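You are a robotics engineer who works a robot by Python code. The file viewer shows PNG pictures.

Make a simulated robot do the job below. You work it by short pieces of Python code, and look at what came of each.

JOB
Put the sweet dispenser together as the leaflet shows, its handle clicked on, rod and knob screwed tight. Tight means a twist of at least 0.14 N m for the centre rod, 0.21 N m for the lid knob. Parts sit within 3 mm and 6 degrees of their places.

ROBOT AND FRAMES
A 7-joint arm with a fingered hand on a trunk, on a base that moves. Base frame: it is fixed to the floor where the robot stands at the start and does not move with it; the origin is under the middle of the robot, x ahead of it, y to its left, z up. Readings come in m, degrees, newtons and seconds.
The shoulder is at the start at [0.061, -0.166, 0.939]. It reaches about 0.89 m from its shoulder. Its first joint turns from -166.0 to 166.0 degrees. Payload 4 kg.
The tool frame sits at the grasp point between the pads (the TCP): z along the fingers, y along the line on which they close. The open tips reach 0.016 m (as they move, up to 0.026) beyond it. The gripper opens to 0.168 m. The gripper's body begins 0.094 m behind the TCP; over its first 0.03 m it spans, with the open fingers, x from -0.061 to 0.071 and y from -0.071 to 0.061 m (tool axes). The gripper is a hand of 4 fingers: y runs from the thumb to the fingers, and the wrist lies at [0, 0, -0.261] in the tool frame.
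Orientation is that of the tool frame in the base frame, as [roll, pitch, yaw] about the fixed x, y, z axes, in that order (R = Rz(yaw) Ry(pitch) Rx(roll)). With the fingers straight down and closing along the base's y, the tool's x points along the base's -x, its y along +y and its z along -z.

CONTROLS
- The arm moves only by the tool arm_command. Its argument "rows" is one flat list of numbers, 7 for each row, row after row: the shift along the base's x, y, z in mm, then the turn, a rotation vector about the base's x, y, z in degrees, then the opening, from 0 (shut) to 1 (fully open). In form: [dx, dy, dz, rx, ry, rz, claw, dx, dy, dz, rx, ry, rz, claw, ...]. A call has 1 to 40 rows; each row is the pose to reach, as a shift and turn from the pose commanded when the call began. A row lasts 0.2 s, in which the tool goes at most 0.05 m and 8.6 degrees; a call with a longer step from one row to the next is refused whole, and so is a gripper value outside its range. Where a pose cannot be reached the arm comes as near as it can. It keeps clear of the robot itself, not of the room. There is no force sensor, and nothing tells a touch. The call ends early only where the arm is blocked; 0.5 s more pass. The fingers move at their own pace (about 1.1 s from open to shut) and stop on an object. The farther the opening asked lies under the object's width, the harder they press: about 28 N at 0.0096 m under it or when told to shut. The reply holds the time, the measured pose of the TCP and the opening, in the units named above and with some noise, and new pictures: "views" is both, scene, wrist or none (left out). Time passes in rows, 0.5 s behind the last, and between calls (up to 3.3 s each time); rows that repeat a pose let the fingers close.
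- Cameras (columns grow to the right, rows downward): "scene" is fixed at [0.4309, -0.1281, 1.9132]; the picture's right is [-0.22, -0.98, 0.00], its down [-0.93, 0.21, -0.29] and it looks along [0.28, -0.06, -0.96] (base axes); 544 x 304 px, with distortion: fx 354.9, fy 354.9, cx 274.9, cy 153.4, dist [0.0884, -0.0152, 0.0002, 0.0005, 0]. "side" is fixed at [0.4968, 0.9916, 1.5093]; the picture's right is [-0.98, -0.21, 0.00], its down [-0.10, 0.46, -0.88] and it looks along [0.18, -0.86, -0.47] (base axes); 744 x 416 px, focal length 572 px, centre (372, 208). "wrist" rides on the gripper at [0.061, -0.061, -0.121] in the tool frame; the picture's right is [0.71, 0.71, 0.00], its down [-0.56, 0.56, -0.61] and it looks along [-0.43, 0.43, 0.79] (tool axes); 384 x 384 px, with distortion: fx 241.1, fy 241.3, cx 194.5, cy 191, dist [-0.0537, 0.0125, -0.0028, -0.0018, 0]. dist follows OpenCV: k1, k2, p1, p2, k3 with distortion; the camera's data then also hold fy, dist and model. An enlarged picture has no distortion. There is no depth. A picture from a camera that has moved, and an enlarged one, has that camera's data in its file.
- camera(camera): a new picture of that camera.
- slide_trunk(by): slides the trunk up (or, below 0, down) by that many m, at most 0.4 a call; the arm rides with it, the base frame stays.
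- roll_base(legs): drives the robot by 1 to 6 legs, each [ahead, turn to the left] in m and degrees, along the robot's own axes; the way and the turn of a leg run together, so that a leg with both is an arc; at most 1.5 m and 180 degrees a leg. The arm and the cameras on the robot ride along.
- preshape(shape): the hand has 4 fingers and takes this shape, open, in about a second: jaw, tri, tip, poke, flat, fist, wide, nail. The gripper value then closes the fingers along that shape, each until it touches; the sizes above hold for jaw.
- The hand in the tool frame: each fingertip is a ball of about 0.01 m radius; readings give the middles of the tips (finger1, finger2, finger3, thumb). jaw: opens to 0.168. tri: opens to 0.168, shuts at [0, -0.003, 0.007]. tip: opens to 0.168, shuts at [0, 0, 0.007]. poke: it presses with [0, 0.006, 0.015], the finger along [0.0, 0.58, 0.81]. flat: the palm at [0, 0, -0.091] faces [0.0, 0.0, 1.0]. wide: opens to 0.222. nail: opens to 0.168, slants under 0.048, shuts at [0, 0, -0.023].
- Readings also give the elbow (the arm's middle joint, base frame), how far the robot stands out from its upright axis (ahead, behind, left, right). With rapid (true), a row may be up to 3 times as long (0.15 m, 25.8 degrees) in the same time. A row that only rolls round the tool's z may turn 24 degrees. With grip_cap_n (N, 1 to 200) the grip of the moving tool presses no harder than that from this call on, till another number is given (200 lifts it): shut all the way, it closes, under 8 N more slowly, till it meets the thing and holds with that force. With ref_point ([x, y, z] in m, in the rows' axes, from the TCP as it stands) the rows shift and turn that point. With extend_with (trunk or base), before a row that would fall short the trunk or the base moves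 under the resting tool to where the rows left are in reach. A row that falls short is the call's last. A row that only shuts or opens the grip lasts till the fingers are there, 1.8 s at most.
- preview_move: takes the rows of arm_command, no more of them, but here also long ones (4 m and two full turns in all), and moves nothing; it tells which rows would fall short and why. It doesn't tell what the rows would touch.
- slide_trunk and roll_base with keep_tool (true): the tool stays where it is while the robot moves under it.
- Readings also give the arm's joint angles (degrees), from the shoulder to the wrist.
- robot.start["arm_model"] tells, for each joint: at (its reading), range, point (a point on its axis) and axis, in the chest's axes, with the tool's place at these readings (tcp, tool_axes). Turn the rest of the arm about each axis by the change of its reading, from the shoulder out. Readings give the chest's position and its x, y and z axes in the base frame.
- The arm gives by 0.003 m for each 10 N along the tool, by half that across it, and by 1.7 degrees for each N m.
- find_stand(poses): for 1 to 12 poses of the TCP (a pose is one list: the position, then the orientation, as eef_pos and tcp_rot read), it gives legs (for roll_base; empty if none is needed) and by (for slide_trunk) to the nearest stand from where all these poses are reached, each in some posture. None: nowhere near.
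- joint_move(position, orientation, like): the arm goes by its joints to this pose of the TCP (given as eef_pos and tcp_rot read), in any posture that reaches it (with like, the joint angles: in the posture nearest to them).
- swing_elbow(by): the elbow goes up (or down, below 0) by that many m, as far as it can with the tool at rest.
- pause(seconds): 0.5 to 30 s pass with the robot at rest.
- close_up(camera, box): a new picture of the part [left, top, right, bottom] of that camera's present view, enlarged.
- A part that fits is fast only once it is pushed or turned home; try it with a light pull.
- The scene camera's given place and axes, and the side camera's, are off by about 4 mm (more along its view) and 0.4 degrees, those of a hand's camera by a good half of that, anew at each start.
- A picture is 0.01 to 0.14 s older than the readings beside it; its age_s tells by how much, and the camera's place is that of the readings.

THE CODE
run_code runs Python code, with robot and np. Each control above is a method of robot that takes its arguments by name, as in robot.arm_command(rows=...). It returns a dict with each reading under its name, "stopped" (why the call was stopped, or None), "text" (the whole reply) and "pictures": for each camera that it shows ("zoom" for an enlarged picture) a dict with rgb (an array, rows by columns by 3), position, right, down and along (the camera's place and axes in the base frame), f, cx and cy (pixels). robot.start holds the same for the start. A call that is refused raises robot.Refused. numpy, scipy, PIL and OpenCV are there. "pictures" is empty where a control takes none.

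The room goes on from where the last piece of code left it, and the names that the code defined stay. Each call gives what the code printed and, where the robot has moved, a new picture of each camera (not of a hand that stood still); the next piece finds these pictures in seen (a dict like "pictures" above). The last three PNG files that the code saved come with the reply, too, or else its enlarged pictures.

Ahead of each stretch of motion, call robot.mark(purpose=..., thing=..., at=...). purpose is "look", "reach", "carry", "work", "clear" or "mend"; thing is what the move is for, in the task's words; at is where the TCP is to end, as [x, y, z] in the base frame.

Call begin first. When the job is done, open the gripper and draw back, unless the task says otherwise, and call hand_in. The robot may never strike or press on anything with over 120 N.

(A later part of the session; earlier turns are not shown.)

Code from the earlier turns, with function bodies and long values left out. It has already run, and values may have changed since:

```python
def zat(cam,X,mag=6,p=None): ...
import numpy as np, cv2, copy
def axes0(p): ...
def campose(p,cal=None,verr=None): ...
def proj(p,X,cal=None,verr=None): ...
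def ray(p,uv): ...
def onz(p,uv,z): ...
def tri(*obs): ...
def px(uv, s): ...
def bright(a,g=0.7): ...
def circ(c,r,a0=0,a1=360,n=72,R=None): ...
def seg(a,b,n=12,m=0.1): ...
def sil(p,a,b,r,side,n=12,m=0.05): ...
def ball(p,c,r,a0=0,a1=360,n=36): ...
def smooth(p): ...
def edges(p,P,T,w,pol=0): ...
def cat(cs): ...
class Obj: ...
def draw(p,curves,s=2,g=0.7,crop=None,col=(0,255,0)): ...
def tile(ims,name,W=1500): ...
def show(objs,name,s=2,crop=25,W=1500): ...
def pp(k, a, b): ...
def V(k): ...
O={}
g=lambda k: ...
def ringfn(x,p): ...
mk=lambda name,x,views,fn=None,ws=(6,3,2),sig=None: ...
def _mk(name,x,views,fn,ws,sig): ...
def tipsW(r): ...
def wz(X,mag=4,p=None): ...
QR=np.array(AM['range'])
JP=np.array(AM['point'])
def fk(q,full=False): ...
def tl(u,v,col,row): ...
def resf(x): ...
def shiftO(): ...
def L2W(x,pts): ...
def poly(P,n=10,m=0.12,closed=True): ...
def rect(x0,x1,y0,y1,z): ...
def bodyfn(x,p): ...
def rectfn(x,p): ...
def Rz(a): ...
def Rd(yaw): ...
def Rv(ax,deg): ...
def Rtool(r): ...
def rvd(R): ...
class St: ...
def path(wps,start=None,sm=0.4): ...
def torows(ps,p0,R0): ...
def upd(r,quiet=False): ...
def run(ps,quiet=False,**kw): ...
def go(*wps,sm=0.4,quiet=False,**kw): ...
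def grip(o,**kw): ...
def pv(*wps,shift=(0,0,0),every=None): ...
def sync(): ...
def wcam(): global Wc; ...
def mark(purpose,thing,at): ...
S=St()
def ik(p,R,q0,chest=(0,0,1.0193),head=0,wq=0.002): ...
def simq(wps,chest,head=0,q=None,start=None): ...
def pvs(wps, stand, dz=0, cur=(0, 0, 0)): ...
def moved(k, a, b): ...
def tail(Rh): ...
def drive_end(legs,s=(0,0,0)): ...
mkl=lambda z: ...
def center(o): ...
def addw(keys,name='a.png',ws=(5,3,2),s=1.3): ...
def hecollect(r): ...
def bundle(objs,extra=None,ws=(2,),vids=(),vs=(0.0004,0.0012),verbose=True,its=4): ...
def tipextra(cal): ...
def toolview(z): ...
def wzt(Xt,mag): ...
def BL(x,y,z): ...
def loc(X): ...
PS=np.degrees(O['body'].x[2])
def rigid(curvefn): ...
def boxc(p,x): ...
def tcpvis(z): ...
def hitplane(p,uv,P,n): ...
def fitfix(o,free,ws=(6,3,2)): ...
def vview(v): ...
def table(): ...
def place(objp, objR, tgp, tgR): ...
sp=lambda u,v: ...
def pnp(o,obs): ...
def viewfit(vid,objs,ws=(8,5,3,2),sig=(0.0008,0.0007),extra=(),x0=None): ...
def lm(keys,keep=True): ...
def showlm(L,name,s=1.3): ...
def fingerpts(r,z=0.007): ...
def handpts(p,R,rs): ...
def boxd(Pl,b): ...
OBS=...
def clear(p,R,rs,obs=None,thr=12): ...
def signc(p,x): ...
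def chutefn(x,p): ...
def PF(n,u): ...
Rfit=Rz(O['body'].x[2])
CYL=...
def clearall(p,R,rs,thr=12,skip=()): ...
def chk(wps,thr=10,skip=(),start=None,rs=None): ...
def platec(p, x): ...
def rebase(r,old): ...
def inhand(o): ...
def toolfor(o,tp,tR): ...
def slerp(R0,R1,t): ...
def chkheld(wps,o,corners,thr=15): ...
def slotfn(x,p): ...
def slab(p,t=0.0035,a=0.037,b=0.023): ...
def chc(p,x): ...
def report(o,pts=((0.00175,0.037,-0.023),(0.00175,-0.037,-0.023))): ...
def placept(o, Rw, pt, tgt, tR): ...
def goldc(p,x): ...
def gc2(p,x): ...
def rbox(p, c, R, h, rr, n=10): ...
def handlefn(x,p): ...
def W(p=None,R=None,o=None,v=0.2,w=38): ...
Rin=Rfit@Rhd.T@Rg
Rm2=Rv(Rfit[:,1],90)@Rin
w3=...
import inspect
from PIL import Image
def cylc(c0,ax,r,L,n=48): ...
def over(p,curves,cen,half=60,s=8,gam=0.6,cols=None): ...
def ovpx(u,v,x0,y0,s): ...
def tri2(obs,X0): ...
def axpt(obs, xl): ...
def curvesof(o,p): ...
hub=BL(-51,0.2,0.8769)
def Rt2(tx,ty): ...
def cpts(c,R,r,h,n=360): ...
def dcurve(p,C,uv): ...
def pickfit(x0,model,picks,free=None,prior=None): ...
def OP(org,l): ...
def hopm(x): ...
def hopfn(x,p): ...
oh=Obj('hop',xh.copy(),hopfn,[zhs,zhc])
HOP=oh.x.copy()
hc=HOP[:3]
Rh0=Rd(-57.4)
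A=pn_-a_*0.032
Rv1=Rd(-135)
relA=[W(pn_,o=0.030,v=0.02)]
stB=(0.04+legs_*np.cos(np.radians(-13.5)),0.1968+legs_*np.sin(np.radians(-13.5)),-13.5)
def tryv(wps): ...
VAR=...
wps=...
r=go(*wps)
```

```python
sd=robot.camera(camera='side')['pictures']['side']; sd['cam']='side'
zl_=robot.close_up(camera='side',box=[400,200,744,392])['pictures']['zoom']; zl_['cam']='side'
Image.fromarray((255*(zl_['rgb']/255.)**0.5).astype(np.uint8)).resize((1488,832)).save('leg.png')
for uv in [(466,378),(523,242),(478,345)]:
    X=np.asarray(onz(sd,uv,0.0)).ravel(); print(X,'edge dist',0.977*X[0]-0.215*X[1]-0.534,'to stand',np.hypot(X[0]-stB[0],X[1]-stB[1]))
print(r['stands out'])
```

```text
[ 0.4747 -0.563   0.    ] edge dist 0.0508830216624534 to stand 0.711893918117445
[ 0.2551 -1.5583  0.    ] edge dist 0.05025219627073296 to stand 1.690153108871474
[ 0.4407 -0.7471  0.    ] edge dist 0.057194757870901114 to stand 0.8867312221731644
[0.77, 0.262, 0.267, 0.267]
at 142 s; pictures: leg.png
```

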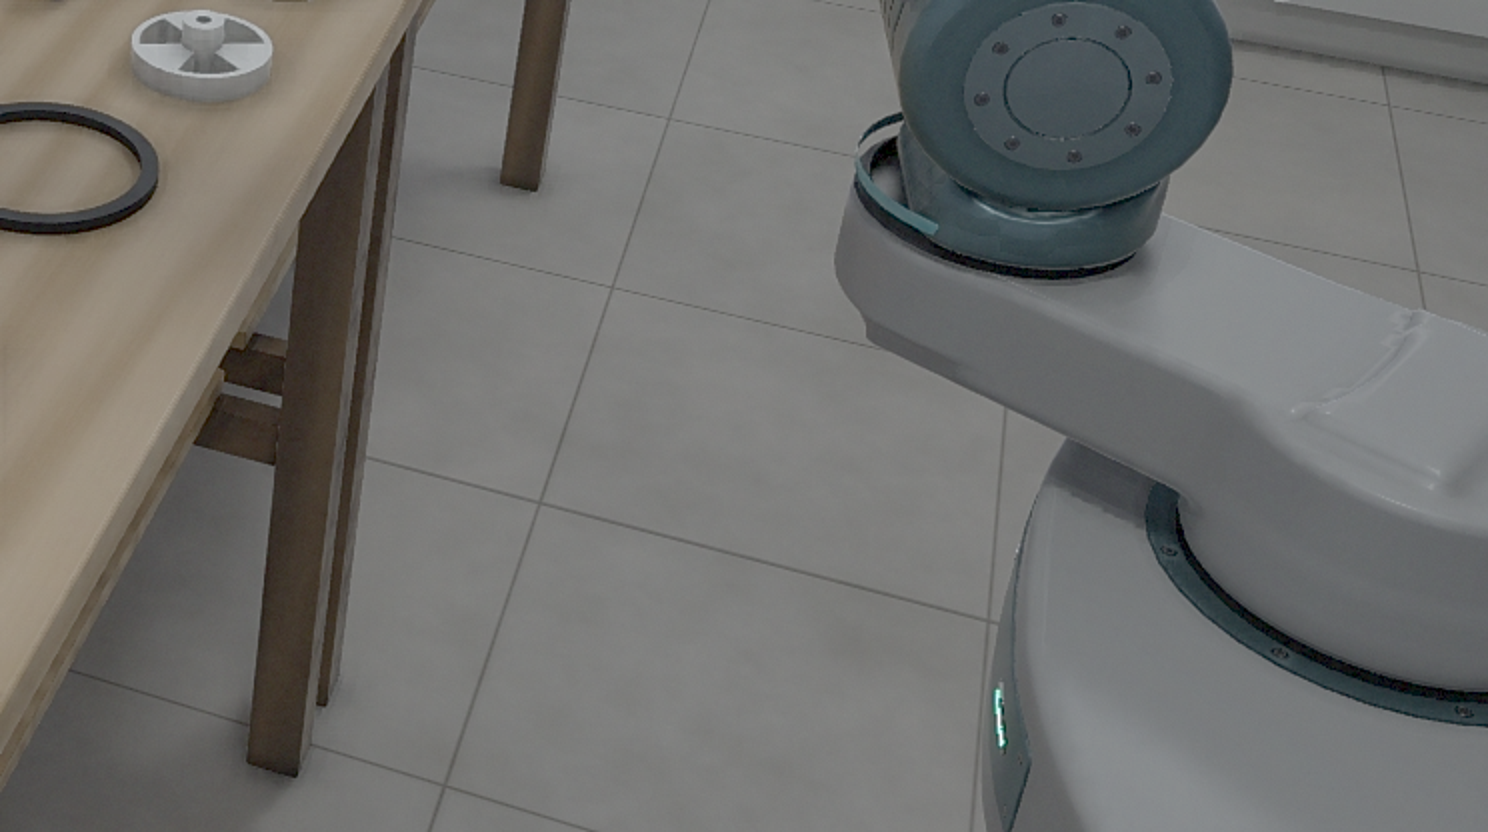

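```python
def ikchk(p,R,stand,cz,q0=np.array([20,-50,45,60,5,70,-30.])):
    out=ik(p,R,q0,np.array([stand[0],stand[1],cz]),stand[2])
    return out
TG={'hop':((1.0448,-0.0204,0.831),-57),'hopup':((1.0448,-0.0204,0.93),-57),'hopup2':((1.0,0.0,1.03),-57),'blue':((1.058,0.119,0.815),-57),'green':((0.474,-0.574,0.815),-120),'post':((0.7584,0.0891,1.05),-40),'glassup':((0.7584,0.0891,1.235),-40),'knob':((0.7584,0.0891,1.10),-40),'rodup':((0.897,0.0575,1.08),-57)}
for legs_ in (0.275,0.29):
  st_=(0.04+legs_*np.cos(np.radians(-13.5)),0.1968+legs_*np.sin(np.radians(-13.5)),-13.5)
  for cz in (1.0695,1.103):
    print(legs_,cz)
    for k,(p_,y_) in TG.items():
        o_=ikchk(np.array(p_),Rd(y_),st_,cz)
        print('  ',k,np.round(o_[0]),np.round(o_[1],4))
print(JP[:3])
```

```text
0.275 1.0695
   hop [ 17. -25.  66.  41.  -0.  73. -39.] 0.0002
   hopup [ 12. -18.  60.  32.  -0.  87. -40.] 0.0004
   hopup2 [ 17. -27.  45.  40.   0.  95. -37.] 0.0002
   blue [  7. -27.  68.  40.  -0.  72. -27.] 0.0002
   green [ 73.  -7.  67.  44.  -0.  70. -49.] 0.0001
   post [ 44. -78.   0. 101.  -0.  79. -30.] 0.0001
   glassup [ 12. -35.  -8.  72.   0. 115. -40.] 5.3925
   knob [ 56. -91.   8.  82.   3.  90. -31.] 0.0046
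   rodup [ 26. -46.  19.  71.  -1.  90. -26.] 0.0031
0.275 1.103
   hop [ 17. -25.  70.  41.  -0.  69. -39.] 0.0002
   hopup [ 15. -22.  62.  37.  -0.  82. -39.] 0.0003
   hopup2 [ 21. -32.  45.  47.  -0.  88. -36.] 0.0002
   blue [  7. -27.  72.  40.  -0.  68. -27.] 0.0002
   green [ 73.  -7.  70.  43.  -0.  66. -49.] 0.0001
   post [ 46. -80.   2. 106.  -0.  72. -30.] 0.0001
   glassup [ 33. -65.   0.  70.   0. 110. -32.] 0.0001
   knob [ 44. -77.  -1.  99.  -0.  82. -30.] 0.0001
   rodup [ 33. -55.  23.  73.  -0.  85. -25.] 0.0001
0.29 1.0695
   hop [ 22. -31.  63.  48.  -0.  70. -37.] 0.0001
   hopup [ 18. -26.  56.  41.  -0.  83. -38.] 0.0002
   hopup2 [ 15. -24.  38.  53.  -2.  90. -36.] 0.0035
   blue [ 12. -33.  65.  46.  -0.  68. -25.] 0.0001
   green [ 75.  -8.  64.  48.  -0.  68. -50.] 0.0001
   post [ 45. -80.  -2. 104.  -0.  78. -28.] 0.0001
   glassup [ 19. -47.  -8.  72.   0. 115. -35.] 5.3911
   knob [ 42. -77.  -4.  96.  -0.  88. -29.] 0.0001
   rodup [ 32. -53.  18.  72.  -1.  90. -24.] 0.0013
0.29 1.103
   hop [ 22. -31.  66.  48.  -0.  66. -37.] 0.0001
   hopup [ 20. -29.  57.  44.  -0.  78. -38.] 0.0001
   hopup2 [ 25. -37.  42.  52.  -0.  86. -34.] 0.0001
   blue [ 11. -33.  69.  46.  -0.  65. -25.] 0.0001
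   green [ 75.  -8.  68.  47.  -0.  64. -50.] 0.0001
   post [ 46. -82.  -0. 108.  -0.  72. -28.] 0.0001
   glassup [ 34. -67.  -2.  73.   0. 109. -30.] 0.0001
   knob [ 44. -79.  -3. 101.  -0.  82. -28.] 0.0001
   rodup [ 35. -58.  20.  77.  -0.  84. -24.] 0.0001
[[ 0.06    0.0001 -0.1597]
 [ 0.0614 -0.1659 -0.0797]
 [ 0.0614 -0.1659  0.0001]]
at 142 s; pictures: none, as the robot has not moved
```

```python
pgh=np.array([hc[0],hc[1],hc[2]-0.0155+0.007])
mark('reach','hopper',pgh)
r=robot.roll_base(legs=[[0.28,0]])
rebase(r,S.r); upd(r); hecollect(r)
print(S.p,r['robot x, y, heading'],r['stopped'])
```

```text
t 144.4 stop None tcp [ 0.9922 -0.004   1.0283] err mm [ 1.4  1.1 -2.8] deg [-0.03 -0.14 -0.33] open 0.1276
  q [23.7, -34.4, 43.2, 43.1, -0.7, 93.6, -34.2] chest [0.312, 0.1319, 1.0706] tips [[73.0, 0.3, 7.3], [-0.3, 73.4, 7.3], [-72.7, -0.8, 7.1], [0.2, -73.0, 7.0]]
[ 0.9908 -0.0051  1.0311] [0.3123, 0.1335, -13.2] None
at 144 s; pictures: scene, wrist, side
```

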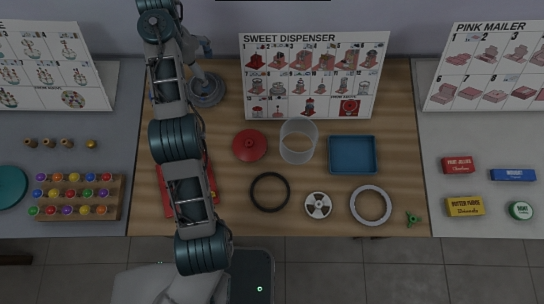

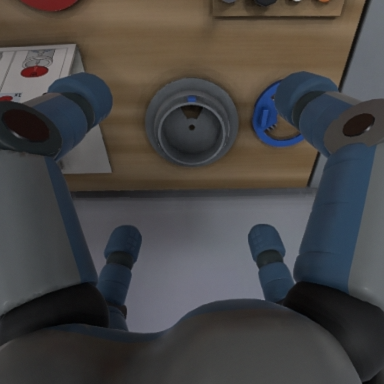

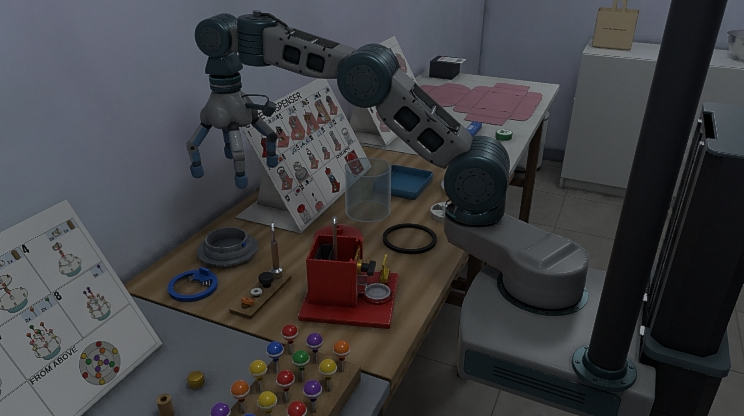

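```python
O['hop']=oh
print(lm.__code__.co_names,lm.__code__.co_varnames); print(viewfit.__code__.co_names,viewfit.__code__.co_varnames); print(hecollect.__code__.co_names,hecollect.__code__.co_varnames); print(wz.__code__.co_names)
L=lm(['hop'],keep=False)
print(type(L),len(L))
viewfit(S.n,[],extra=L)
print(L[0].views[0].keys())
tile([over(L[0].views[0],curvesof(L[0],L[0].views[0]),hc,190,2)],'ov.png')
```

```text
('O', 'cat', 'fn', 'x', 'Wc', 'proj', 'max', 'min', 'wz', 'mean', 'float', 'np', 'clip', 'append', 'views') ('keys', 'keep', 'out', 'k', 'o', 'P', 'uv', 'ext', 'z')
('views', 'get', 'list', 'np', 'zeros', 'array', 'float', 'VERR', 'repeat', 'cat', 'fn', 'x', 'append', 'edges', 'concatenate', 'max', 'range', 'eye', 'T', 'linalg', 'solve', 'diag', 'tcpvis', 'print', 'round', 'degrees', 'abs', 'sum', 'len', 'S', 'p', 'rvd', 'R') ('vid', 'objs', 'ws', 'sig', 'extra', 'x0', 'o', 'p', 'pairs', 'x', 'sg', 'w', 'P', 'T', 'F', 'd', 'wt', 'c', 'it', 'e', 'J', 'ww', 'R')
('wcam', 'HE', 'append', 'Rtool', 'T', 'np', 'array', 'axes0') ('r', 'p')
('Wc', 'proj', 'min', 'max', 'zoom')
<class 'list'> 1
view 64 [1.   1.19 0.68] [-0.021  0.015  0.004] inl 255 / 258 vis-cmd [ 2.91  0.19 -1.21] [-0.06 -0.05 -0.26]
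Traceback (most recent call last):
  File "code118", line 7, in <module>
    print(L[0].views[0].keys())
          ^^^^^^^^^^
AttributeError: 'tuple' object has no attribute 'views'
at 144 s; pictures: 538_zoom.png
```

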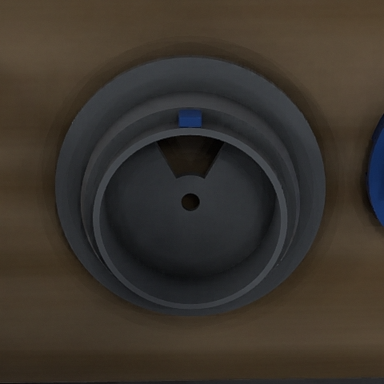

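```python
S.p=S.p+np.array([0.0026,0.0002,-0.0008]); S.R=Rv([0,0,1],-0.26)@S.R
mark('reach','hopper',pgh)
wps=[W(pgh+[-0.002,0,0.06],Rh0,v=0.2),W(pgh,v=0.1)]
print(pv(*wps))
r=go(*wps)
hecollect(r)
L=lm(['hop'],keep=False); viewfit(S.n,[],extra=L)
zs=zat('side',hc)
```

```text
every row is in reach
t 146.6 stop None tcp [ 1.042  -0.0201  0.8314] err mm [-2.8  0.3 -0.2] deg [ 0.05 -0.08 -0.  ] open 0.1276
  q [21.3, -30.1, 66.1, 41.5, 0.1, 72.4, -37.4] chest [0.3099, 0.1335, 1.0696] tips [[73.0, 0.3, 7.3], [-0.3, 73.4, 7.3], [-72.7, -0.8, 7.1], [0.2, -73.0, 7.0]]
view 65 [ 0.38 -0.44  0.  ] [0.    0.003 0.   ] inl 230 / 258 vis-cmd [-0.42 -0.07 -1.17] [-0.05 -0.01  0.06]
at 147 s; pictures: scene, wrist, side, 542_zoom.png, 543_zoom.png
```

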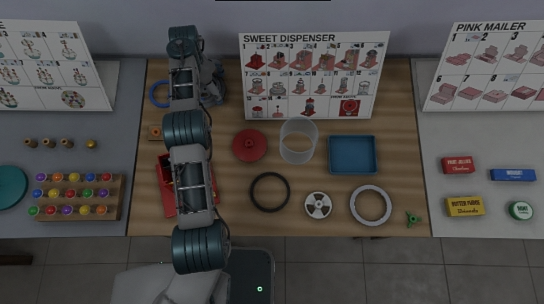

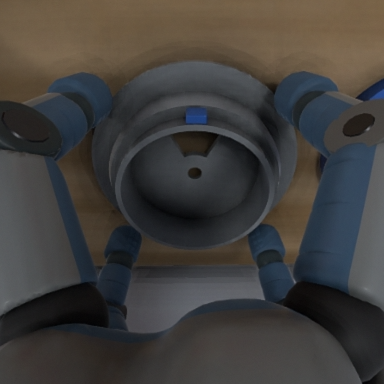

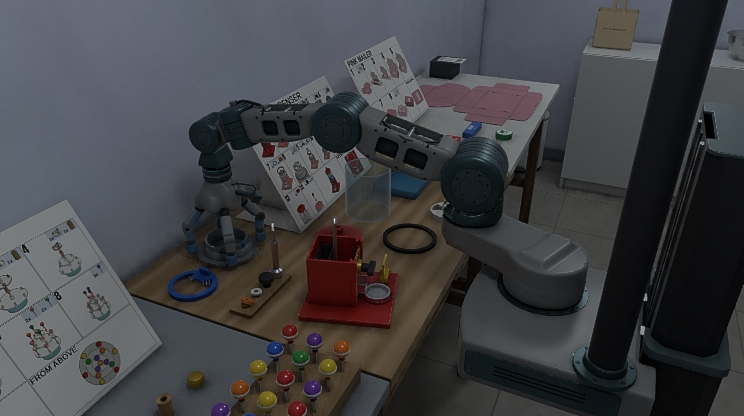

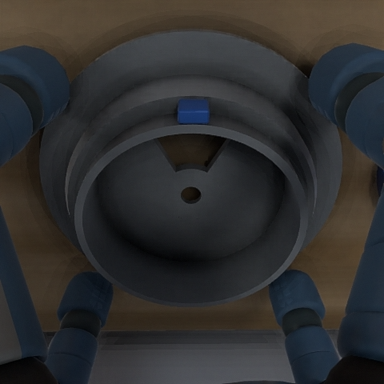

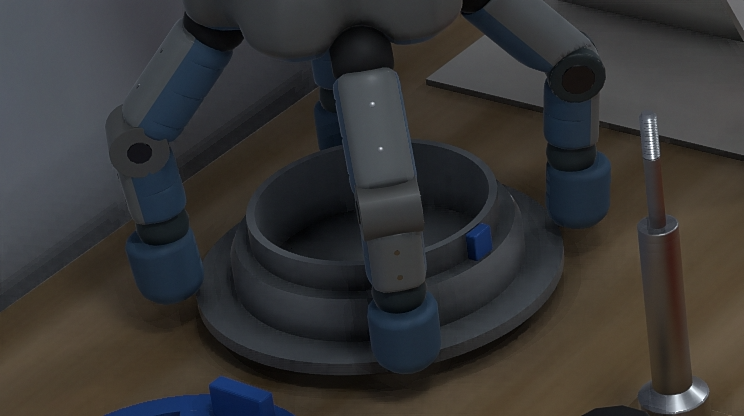

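```python
r=grip(0.088,grip_cap_n=18)
hecollect(r)
zs=zat('side',hc); zw=wz(hc-[0,0,0.015],1.6)
```

```text
t 147.9 stop None tcp [ 1.0419 -0.0204  0.8311] err mm [-2.9 -0.  -0.5] deg [0.08 0.05 0.1 ] open 0.099
  q [21.4, -30.1, 66.1, 41.5, 0.1, 72.4, -37.4] chest [0.31, 0.1335, 1.0696] tips [[60.0, 0.2, 6.7], [0.0, 61.0, 7.2], [-58.3, -0.4, 6.7], [0.3, -58.3, 5.6]]
at 148 s; pictures: scene, wrist, side, 547_zoom.png, 548_zoom.png
```

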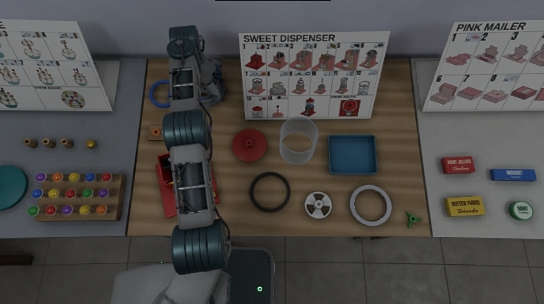

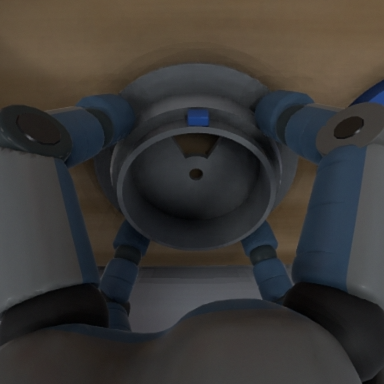

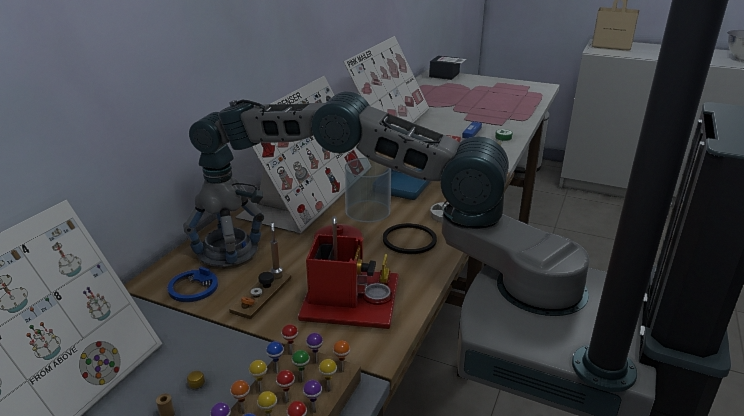

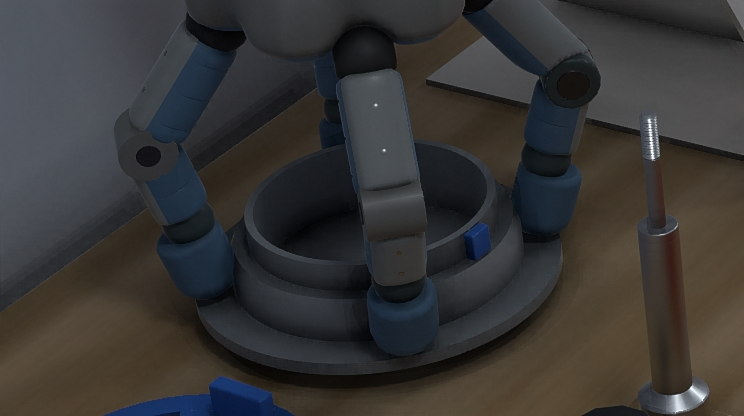

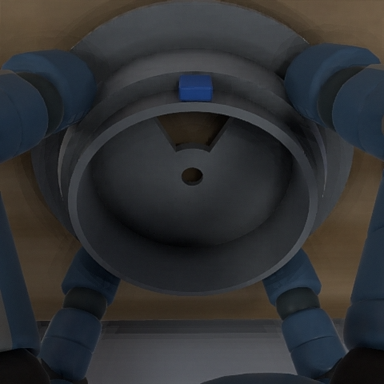

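```python
Rh1=Rd(-57.4+17.3)
hov=np.array([PS[0],PS[1],1.028]) if len(PS)>=2 else None
print(PS,hov)
mark('carry','hopper',hov)
r=robot.slide_trunk(by=0.034); S.p=S.p+np.array([0,0,0.034]); upd(r)
wps=[W(np.array([1.03,-0.014,0.95]),v=0.2),W(np.array([0.96,0.012,1.03]),slerp(Rh0,Rh1,0.3),v=0.22),W(hov+[0.04,-0.015,0.006],Rh1,v=0.22),W(hov,v=0.1)]
print(pv(*wps))
r=go(*wps); hecollect(r)
zs=zat('side',hov-[0,0,0.03],5); zw=wzt(np.array([0,0,0.01]),1.5)
```

```text
Traceback (most recent call last):
  File "code121", line 3, in <module>
    hov=np.array([PS[0],PS[1],1.028]) if len(PS)>=2 else None
                                         ~~~^^^^
TypeError: object of type 'numpy.float64' has no len()
at 148 s; pictures: none, as the robot has not moved
```

```python
AXP=O['body'].x[:2].copy(); print(AXP, BL(0,0,1.0))
def AX(z): return np.array([AXP[0],AXP[1],z])
Rh1=Rd(-57.4+17.3)
hov=AX(1.028)
mark('carry','hopper',hov)
r=robot.slide_trunk(by=0.034); S.p=S.p+np.array([0,0,0.034]); upd(r)
wps=[W(np.array([1.03,-0.014,0.95]),v=0.2),W(np.array([0.96,0.012,1.03]),slerp(Rh0,Rh1,0.3),v=0.22),W(hov+[0.04,-0.015,0.006],Rh1,v=0.22),W(hov,v=0.1)]
msg=pv(*wps); print(msg)
if msg.startswith('every'):
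    r=go(*wps); hecollect(r)
zs=zat('side',hov-[0,0,0.03],5); zw=wzt(np.array([0,0,0.01]),1.5)
```

```text
[0.7584 0.0891] [0.7584 0.0891 1.    ]
t 148.9 stop None tcp [ 1.0431 -0.0206  0.8653] err mm [-1.7 -0.2 -0.3] deg [ 0.  -0.   0.1] open 0.099
  q [22.3, -31.3, 67.0, 39.9, 0.1, 73.0, -37.1] chest [0.3107, 0.1319, 1.1043] tips [[60.0, 0.2, 6.7], [0.0, 61.0, 7.2], [-58.3, -0.4, 6.7], [0.3, -58.3, 5.6]]
every row is in reach
t 152.0 stop None tcp [0.7568 0.0894 1.0277] err mm [-1.6  0.3 -0.3] deg [-0.13 -0.15  0.  ] open 0.0987
  q [54.3, -88.9, 6.8, 105.0, 0.7, 68.0, -29.3] chest [0.3105, 0.1318, 1.1042] tips [[60.0, 0.2, 6.7], [0.0, 61.0, 7.2], [-58.3, -0.4, 6.7], [0.3, -58.3, 5.6]]
at 152 s; pictures: scene, wrist, side, 554_zoom.png, 555_zoom.png
```

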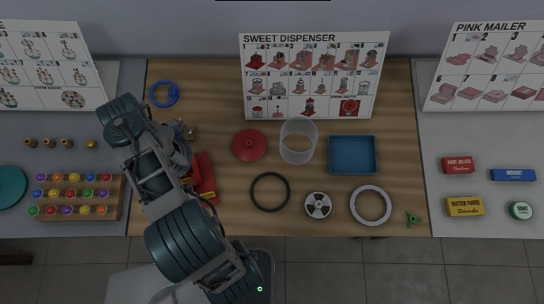

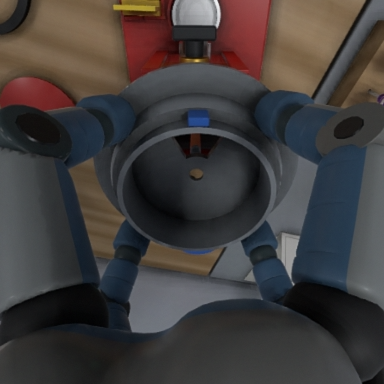

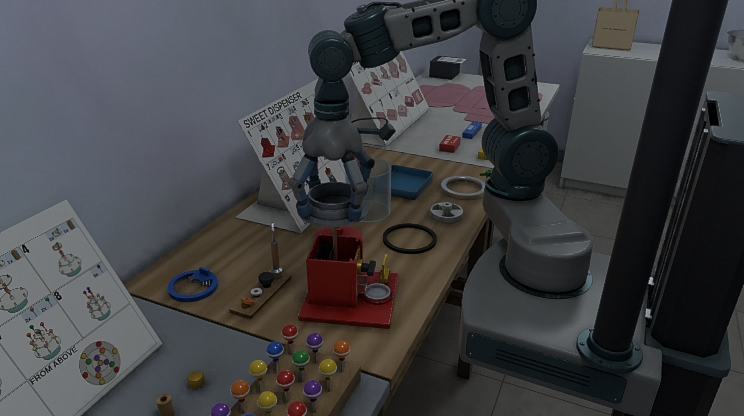

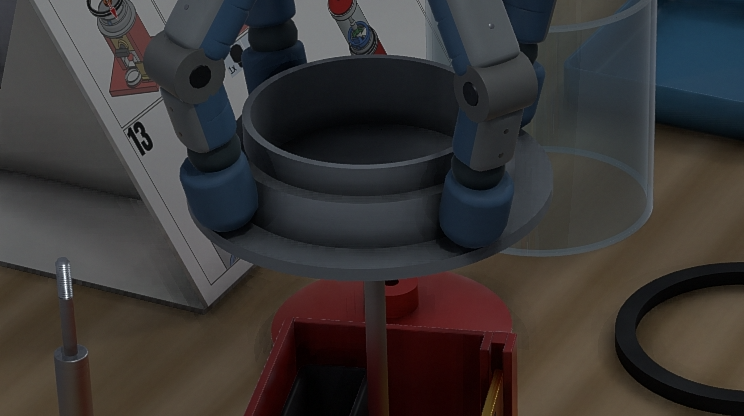

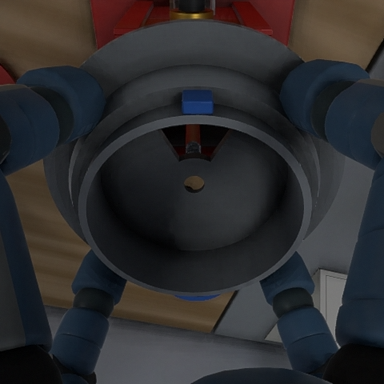

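```python
def hopfn2(x,p):
    c=x[:3]; R=Rt2(x[3],x[4]); ez=R[:,2]
    az=np.degrees(np.arctan2(*(np.array(p['position'])-c)[[1,0]]))
    if p['cam']=='side':
        return [circ(c,x[5],az-150,az+25,60,R=R),circ(c,x[6],az-150,az+25,60,R=R),circ(c,x[5],az+150,az+200,20,R=R),circ(c,x[6],az+150,az+200,20,R=R),circ(c-ez*x[8],x[7],az-35,az+22,16,R=R),circ(c-ez*x[9],x[10],az-40,az+20,20,R=R),circ(c-ez*(x[9]+x[11]),x[10],az-70,az+70,40,R=R)]
    return [circ(c,x[5],az+12,az+348,R=R),circ(c,x[6],R=R),circ(c-ez*x[13],x[12],az+90,az+270,n=16,R=R),circ(c-ez*x[9],x[10],az-28,az+28,16,R=R)]
x0=HOP.copy(); x0[:3]=S.p+[0,0,0.0095]; x0[3:5]=0
ow_=Obj('hopw',x0.copy(),hopfn2,[zw]); fitfix(ow_,[0,1,2,3,4],ws=(8,5,3,2)); ow_.rep()
os2=Obj('hops',ow_.x.copy(),hopfn2,[zs]); fitfix(os2,[0,2,3,4],ws=(8,5,3,2)); os2.rep()
print(loc(ow_.x[:3]),np.degrees(ow_.x[3:5]),loc(os2.x[:3]),np.degrees(os2.x[3:5]))
zw6=wzt(np.array([0.008,-0.008,0.03]),5)
post=cylc(AX(0.986),np.array([0,0,-1.]),0.004,0.02)+cylc(AX(0.95),np.array([0,0,-1.]),0.004,0.02)
tile([over(zs,curvesof(os2,zs),S.p,190,2),over(zw6,curvesof(ow_,zw6)+post,AX(0.995),190,2,gam=0.4)],'ov.png',W=1600)
```

```text
hopw [ 0.7575  0.0893  1.0386 -0.0037 -0.001   0.0461  0.043   0.0515  0.011   0.0281  0.0681  0.005   0.0045  0.028 ] ['wrist 0.09px 165/176']
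hopw [ 0.7575  0.0893  1.0386 -0.0037 -0.001   0.0461  0.043   0.0515  0.011   0.0281  0.0681  0.005   0.0045  0.028 ] ['wrist 0.09px 165/176']
hops [ 0.7586  0.0893  1.0375 -0.0051 -0.0024  0.0461  0.043   0.0515  0.011   0.0281  0.0681  0.005   0.0045  0.028 ] ['side 0.11px 232/236']
hops [ 0.7586  0.0893  1.0375 -0.0051 -0.0024  0.0461  0.043   0.0515  0.011   0.0281  0.0681  0.005   0.0045  0.028 ] ['side 0.11px 232/236']
[  -0.8205    0.3002 1038.5828] [-0.2096 -0.0557] [   0.2996    0.216  1037.4786] [-0.2908 -0.1366]
crop origin 179 -58 scale 2
crop origin 10 74 scale 2
at 152 s; pictures: ov.png
```

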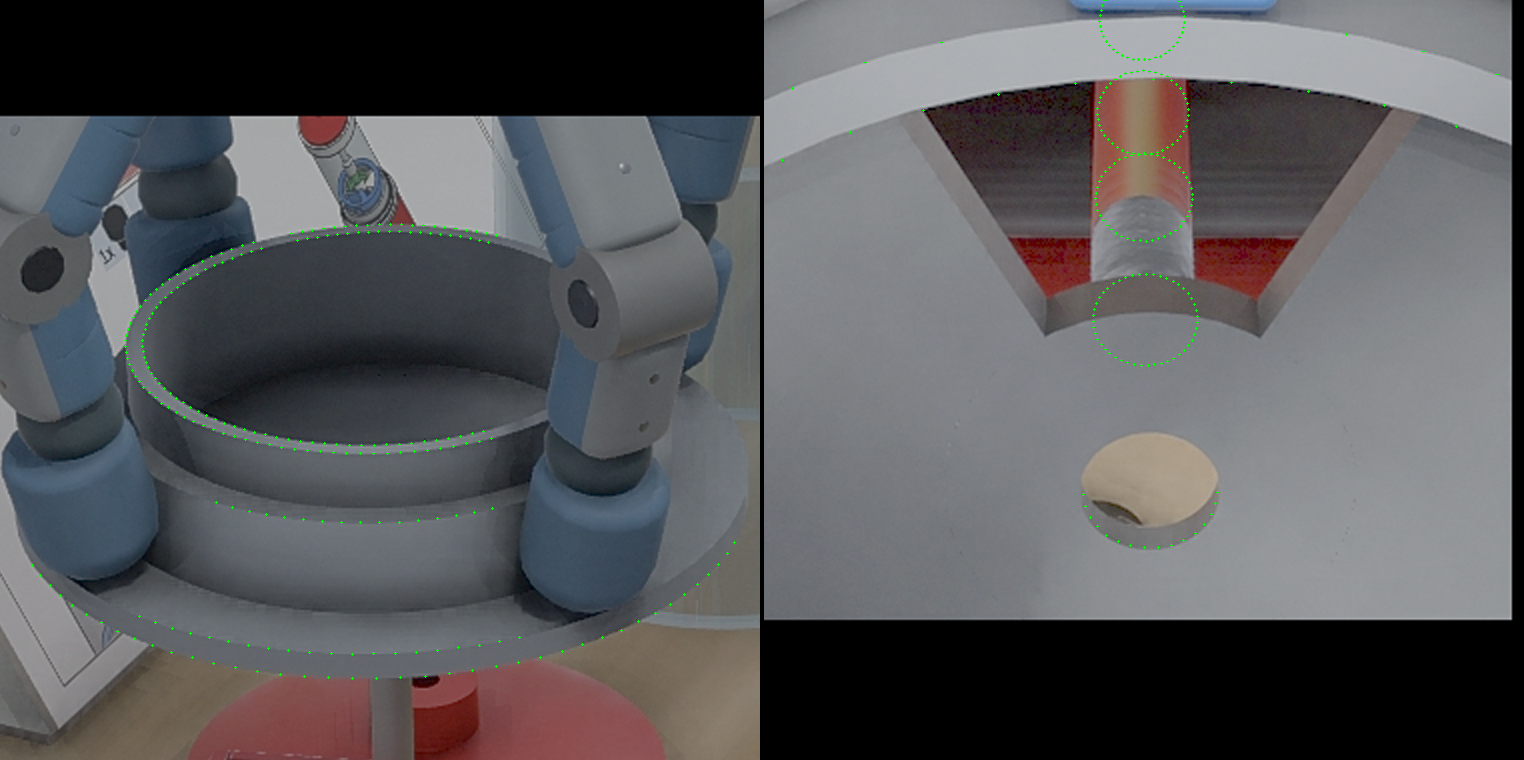

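```python
zk_=wzt(np.array([0.03,-0.03,-0.008]),5)
Xk=np.asarray(onz(zw,(197,97),ow_.x[2]-0.0004)).ravel(); print('key dir',np.degrees(np.arctan2(*(Xk-ow_.x[:3])[[1,0]]))%360,np.linalg.norm((Xk-ow_.x[:3])[:2]))
for uv in [(1046-764,337),(1260-764,337)]:
    X=np.asarray(onz(zw6,ovpx(*uv,10,74,2),ow_.x[2]-0.028)).ravel(); print(np.degrees(np.arctan2(*(X-ow_.x[:3])[[1,0]]))%360)
d=Rfit@np.array([-0.3,-0.4,0])/1000
tg=S.p+d; tg[2]=0.9406
mark('carry','hopper',tg)
r=go(W(S.p+d+[0,0,-0.014],v=0.05),W(S.p+d+[0,0,-0.028],v=0.025),sm=0.2); hecollect(r)
zs=zat('side',S.p-[0,0,0.01],5); zw=wzt(np.array([0,0,0.01]),2.5)
```

```text
key dir 184.00780625469352 0.05170589789788578
213.97970684651892
154.73520617205978
t 153.7 stop None tcp [0.755  0.0892 1.0001] err mm [-3.1  0.6  0.1] deg [-0.13 -0.15 -0.  ] open 0.0988
  q [54.8, -89.4, 8.8, 108.1, 0.4, 62.9, -29.0] chest [0.3105, 0.1319, 1.1042] tips [[60.0, 0.2, 6.7], [0.0, 61.0, 7.2], [-58.3, -0.4, 6.7], [0.3, -58.3, 5.6]]
at 154 s; pictures: scene, wrist, side, 558_zoom.png, 561_zoom.png, 562_zoom.png
```

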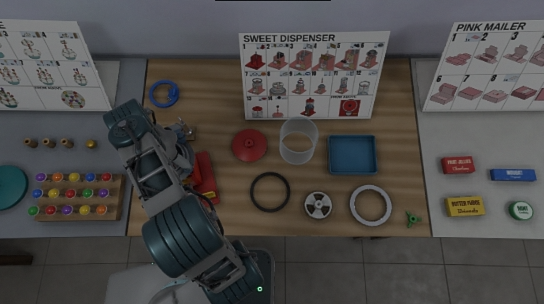

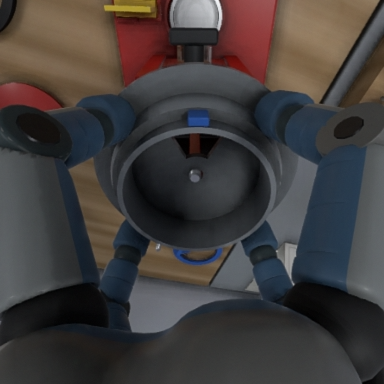

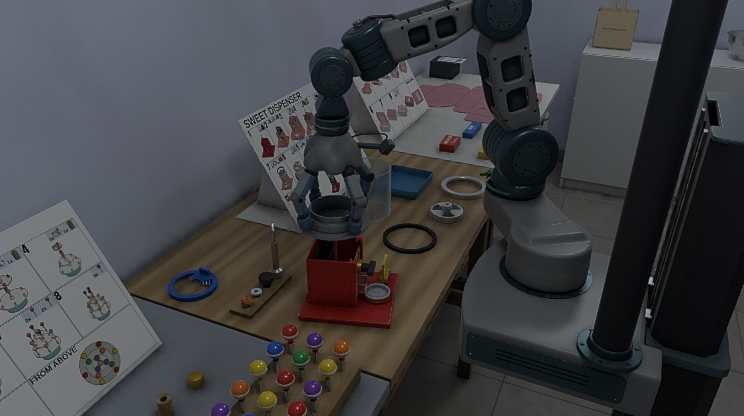

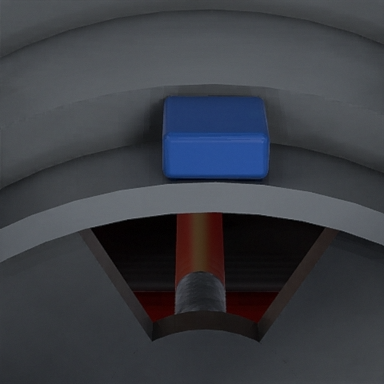

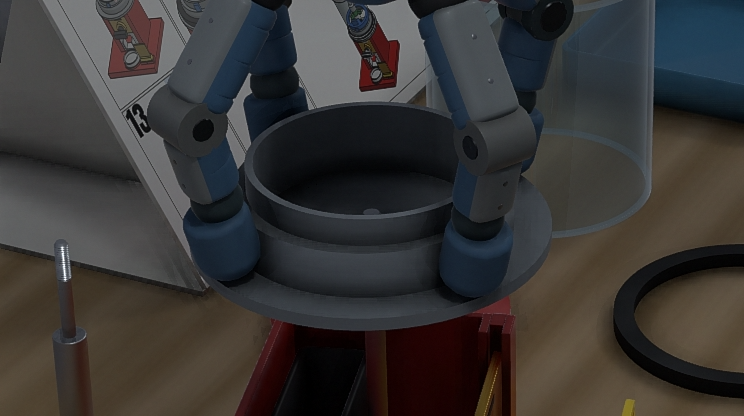

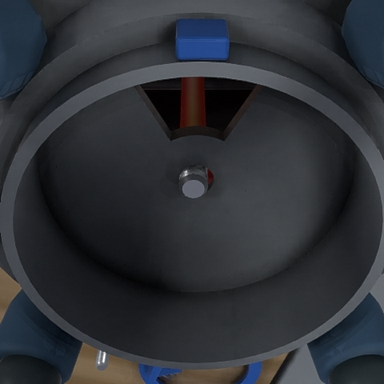

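```python
tg=S.p+Rfit@np.array([0,-0.0004,0]); tg[2]=0.9402
mark('carry','hopper',tg)
r=go(W(tg+[0,0,0.012],v=0.07),W(tg,v=0.025),sm=0.2); hecollect(r)
zs=zat('side',S.p-[0,0,0.01],5); zw=wzt(np.array([0,0,0.01]),1.5)
x0=HOP.copy(); x0[:3]=S.p+[0,0,0.0095]; x0[3:5]=0
os2=Obj('hops',x0,hopfn2,[zs]); fitfix(os2,[0,2,3,4],ws=(8,5,3,2))
print(loc(os2.x[:3]),np.degrees(os2.x[3:5]))
```

```text
t 155.6 stop None tcp [0.7549 0.0885 0.9402] err mm [-3.2  0.3  0. ] deg [-0.06 -0.08 -0.  ] open 0.0988
  q [55.5, -90.1, 14.3, 112.9, 0.2, 52.7, -28.9] chest [0.3112, 0.1324, 1.1007] tips [[60.0, 0.2, 6.7], [0.0, 61.0, 7.2], [-58.3, -0.4, 6.7], [0.3, -58.3, 5.6]]
hops [ 0.7585  0.0882  0.9494 -0.0019 -0.0016  0.0461  0.043   0.0515  0.011   0.0281  0.0681  0.005   0.0045  0.028 ] ['side 0.11px 229/236']
[  0.115   -0.8312 949.4276] [-0.1098 -0.0945]
at 156 s; pictures: scene, wrist, side, 566_zoom.png, 567_zoom.png
```

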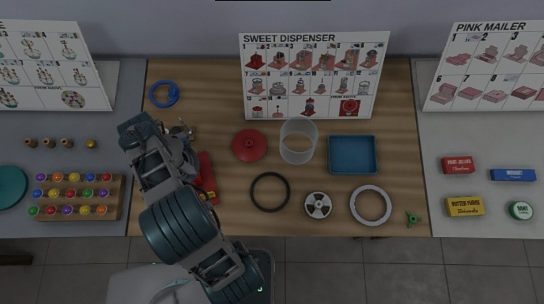

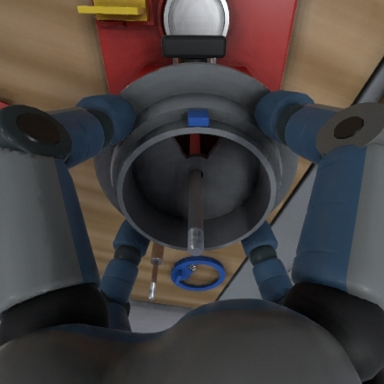

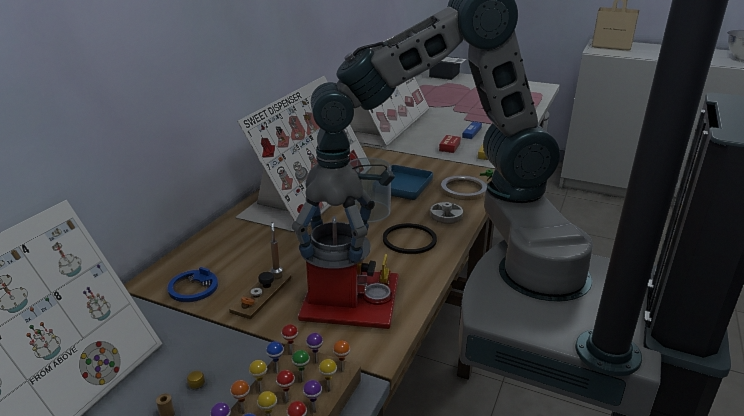

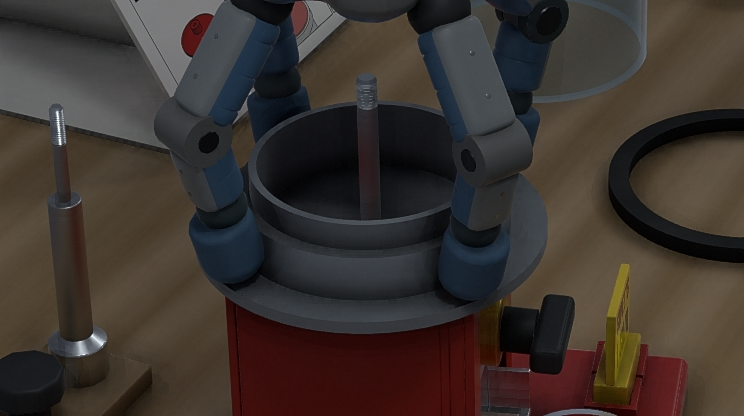

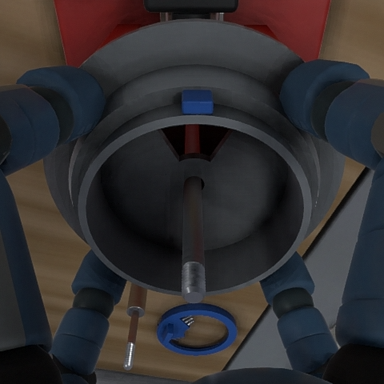

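```python
Xg=np.array([0.648,-0.165,0.805]); zgs=zat('side',Xg); zgc=zat('scene',Xg)
print(O['gasket'].x)
def rgfn(x,p):
    c=x[:3]; az=np.degrees(np.arctan2(*(np.array(p['position'])-c)[[1,0]]))
    lo=c-[0,0,x[5]]
    return [circ(c,x[3],az+100,az+260,40),circ(c,x[4],az-80,az+80,40),circ(lo,x[3],az-70,az+70,40),circ(lo,x[4],az+115,az+245,30)]
og=Obj('gasket',np.array([0.648,-0.165,0.807,0.064,0.0545,0.008]),rgfn,[zgs,zgc]); og.fit(ws=(8,5,3,2)); og.rep(); print(og.x*1000)
Xo=np.array([0.912,0.14,0.82]); zos=zat('side',Xo); zoc=zat('scene',Xo)
tile([over(zgs,curvesof(og,zgs),Xg,190,2),over(zgc,curvesof(og,zgc),Xg,125,3),over(zos,[],Xo,125,6)],'ov.png',W=1600)
```

```text
[ 0.6478 -0.1651  0.807   0.0641  0.0545]
gasket [ 0.6479 -0.1651  0.807   0.0641  0.0547  0.0078] ['side 0.16px 126/150', 'scene 0.14px 148/150']
[ 647.8515 -165.097   807.0193   64.1008   54.6665    7.7636]
crop origin 181 13 scale 2
crop origin 137 43 scale 3
crop origin 245 74 scale 6
at 156 s; pictures: none, as the robot has not moved
```

```python
tile([over(zgs,curvesof(og,zgs),Xg,190,2),over(zgc,curvesof(og,zgc),Xg,125,3)],'ov.png',W=1600)
tile([over(zos,[],Xo,90,6),over(zoc,[],Xo,60,7)],'ov2.png',W=2000)
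```

```text
crop origin 181 13 scale 2
crop origin 137 43 scale 3
crop origin 280 109 scale 6
crop origin 205 108 scale 7
at 156 s; pictures: ov.png, ov2.png
```

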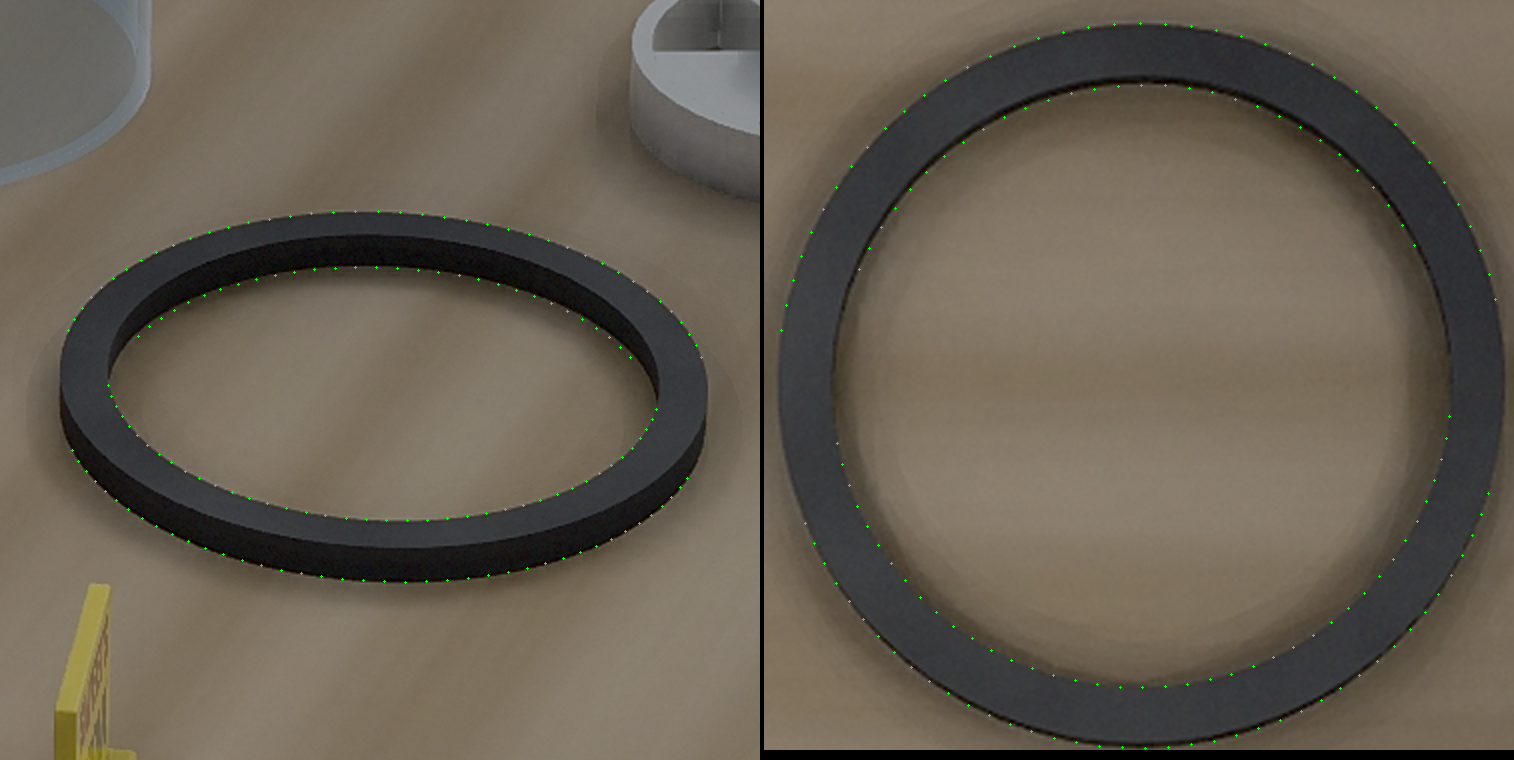

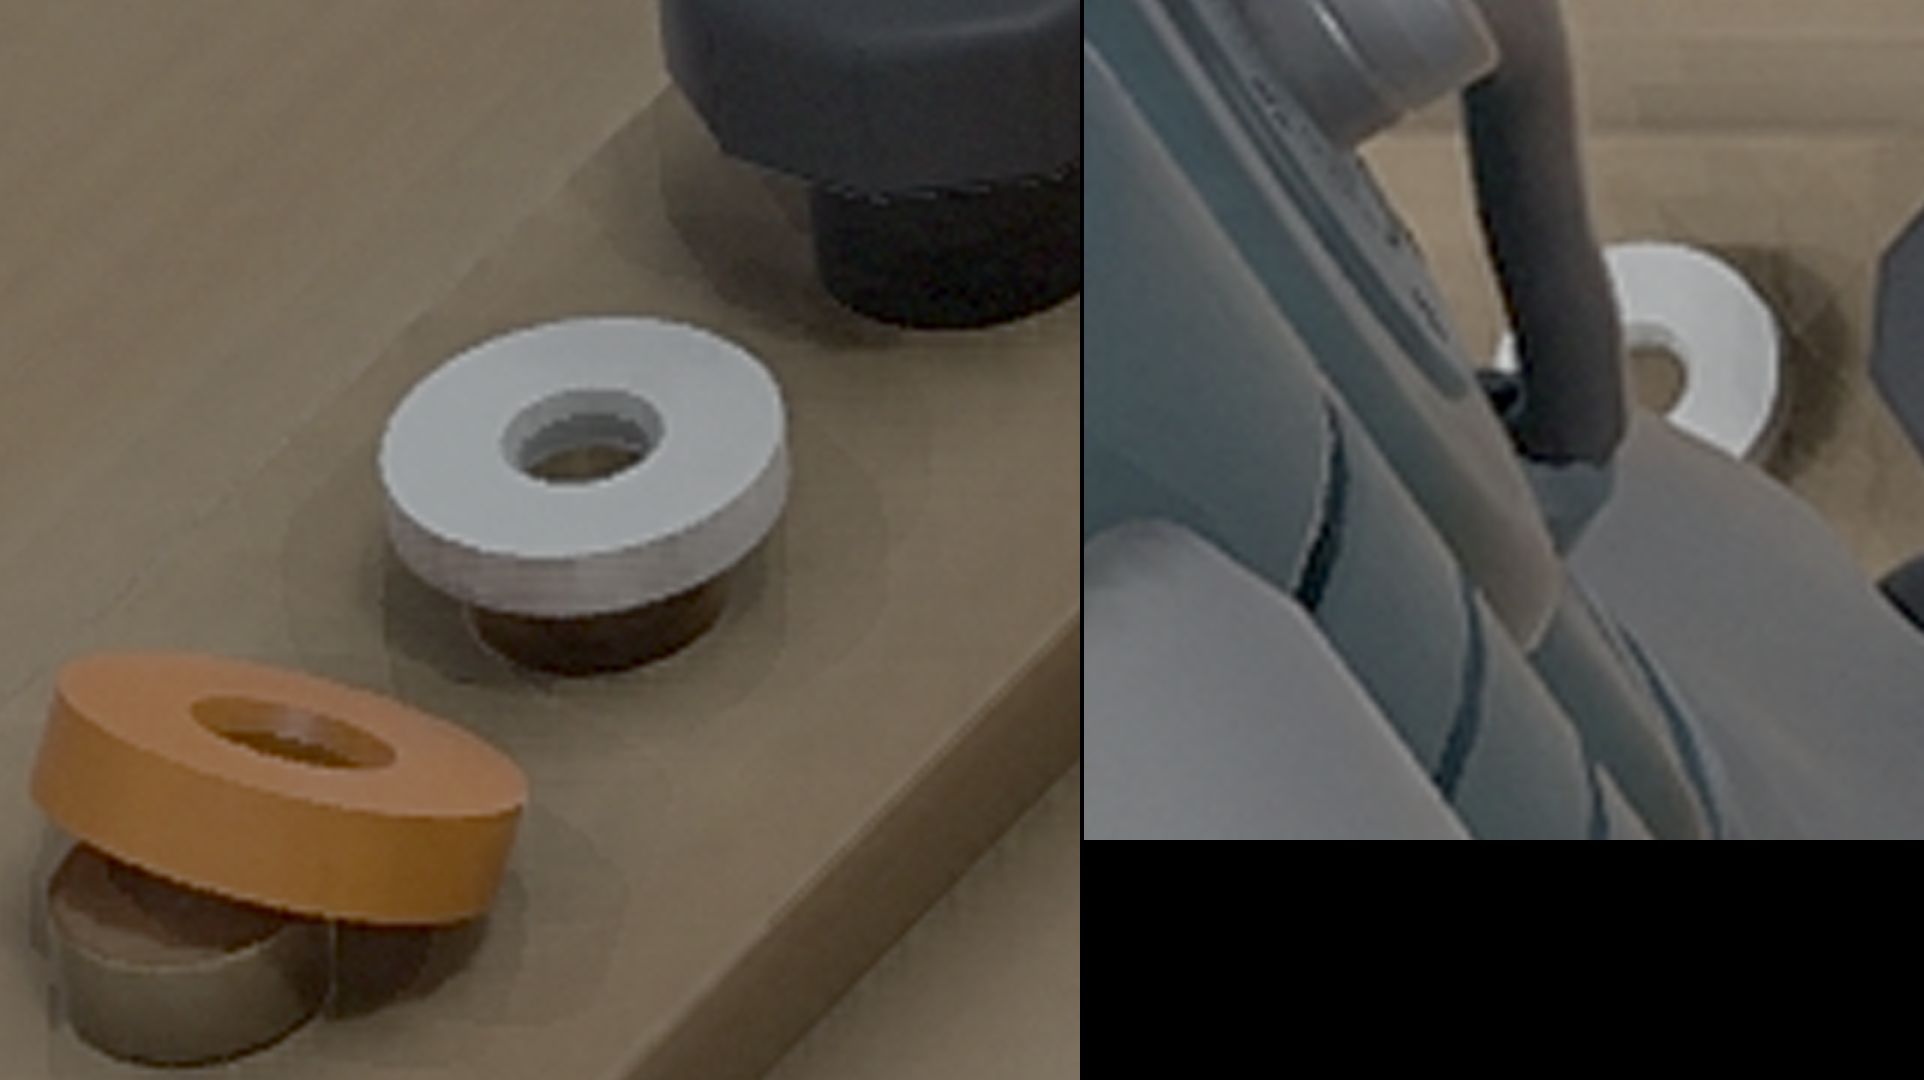

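```python
O['gasket']=og
gc_=og.x[:3].copy(); pgg=np.array([gc_[0],gc_[1],0.8165])
Rgk=Rd(-62)
mark('clear','hopper',S.p+[0,0,0.07])
r=grip(0.122)
wps=[W(S.p+[0,0,0.035],o=0.135,v=0.15),W(S.p+[-0.003,-0.012,0.078],o=0.148,v=0.2),W(np.array([0.675,-0.115,0.995]),slerp(S.R,Rgk,0.8),v=0.25),W(pgg+[0,0,0.09],Rgk,v=0.25),W(pgg+[0,0,0.02],v=0.15)]
msg=pv(*wps); print(msg)
OBS_=dict(OBS)
print(CYL, OBS.keys())
print(chk(wps,thr=20))
```

```text
t 156.8 stop None tcp [0.755  0.0884 0.9384] err mm [-3.1  0.2 -1.8] deg [-0.21 -0.09 -0.  ] open 0.1216
  q [55.5, -90.1, 14.4, 113.0, 0.3, 52.4, -28.9] chest [0.3112, 0.1324, 1.1007] tips [[71.1, -0.1, 6.6], [0.1, 71.9, 6.8], [-71.2, -0.6, 6.5], [0.9, -70.5, 5.7]]
every row is in reach
{'crod': (0.8972, 0.0575, 0.008, 0.939), 'crodfoot': (0.8972, 0.0575, 0.014, 0.835), 'glass': (0.7755, -0.282, 0.059, 0.924), 'knob': (0.906, 0.098, 0.018, 0.84), 'lid': (0.8145, -0.13, 0.014, 0.833), 'hopper': (1.044, -0.02, 0.068, 0.842), 'lolly': (0.7807, 0.299, 0.017, 0.896), 'lolly2': (0.735, 0.309, 0.017, 0.896), 'lolly3': (0.69, 0.319, 0.017, 0.896)} dict_keys(['wallR', 'wallL', 'lipR', 'lipL', 'post', 'plate', 'dish', 'table', 'sign', 'chute', 'plate1', 'plate2', 'boss'])
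clearance {'f1-wallL': (10.3, 1), 'f1-lipL': (10.3, 1), 'f2-wallL': (10.2, 1), 'f3-wallR': (10.4, 1), 'th-wallR': (10.6, 1), 'th-lipR': (10.6, 1)} rows 14
None
at 157 s; pictures: scene, wrist, side
```

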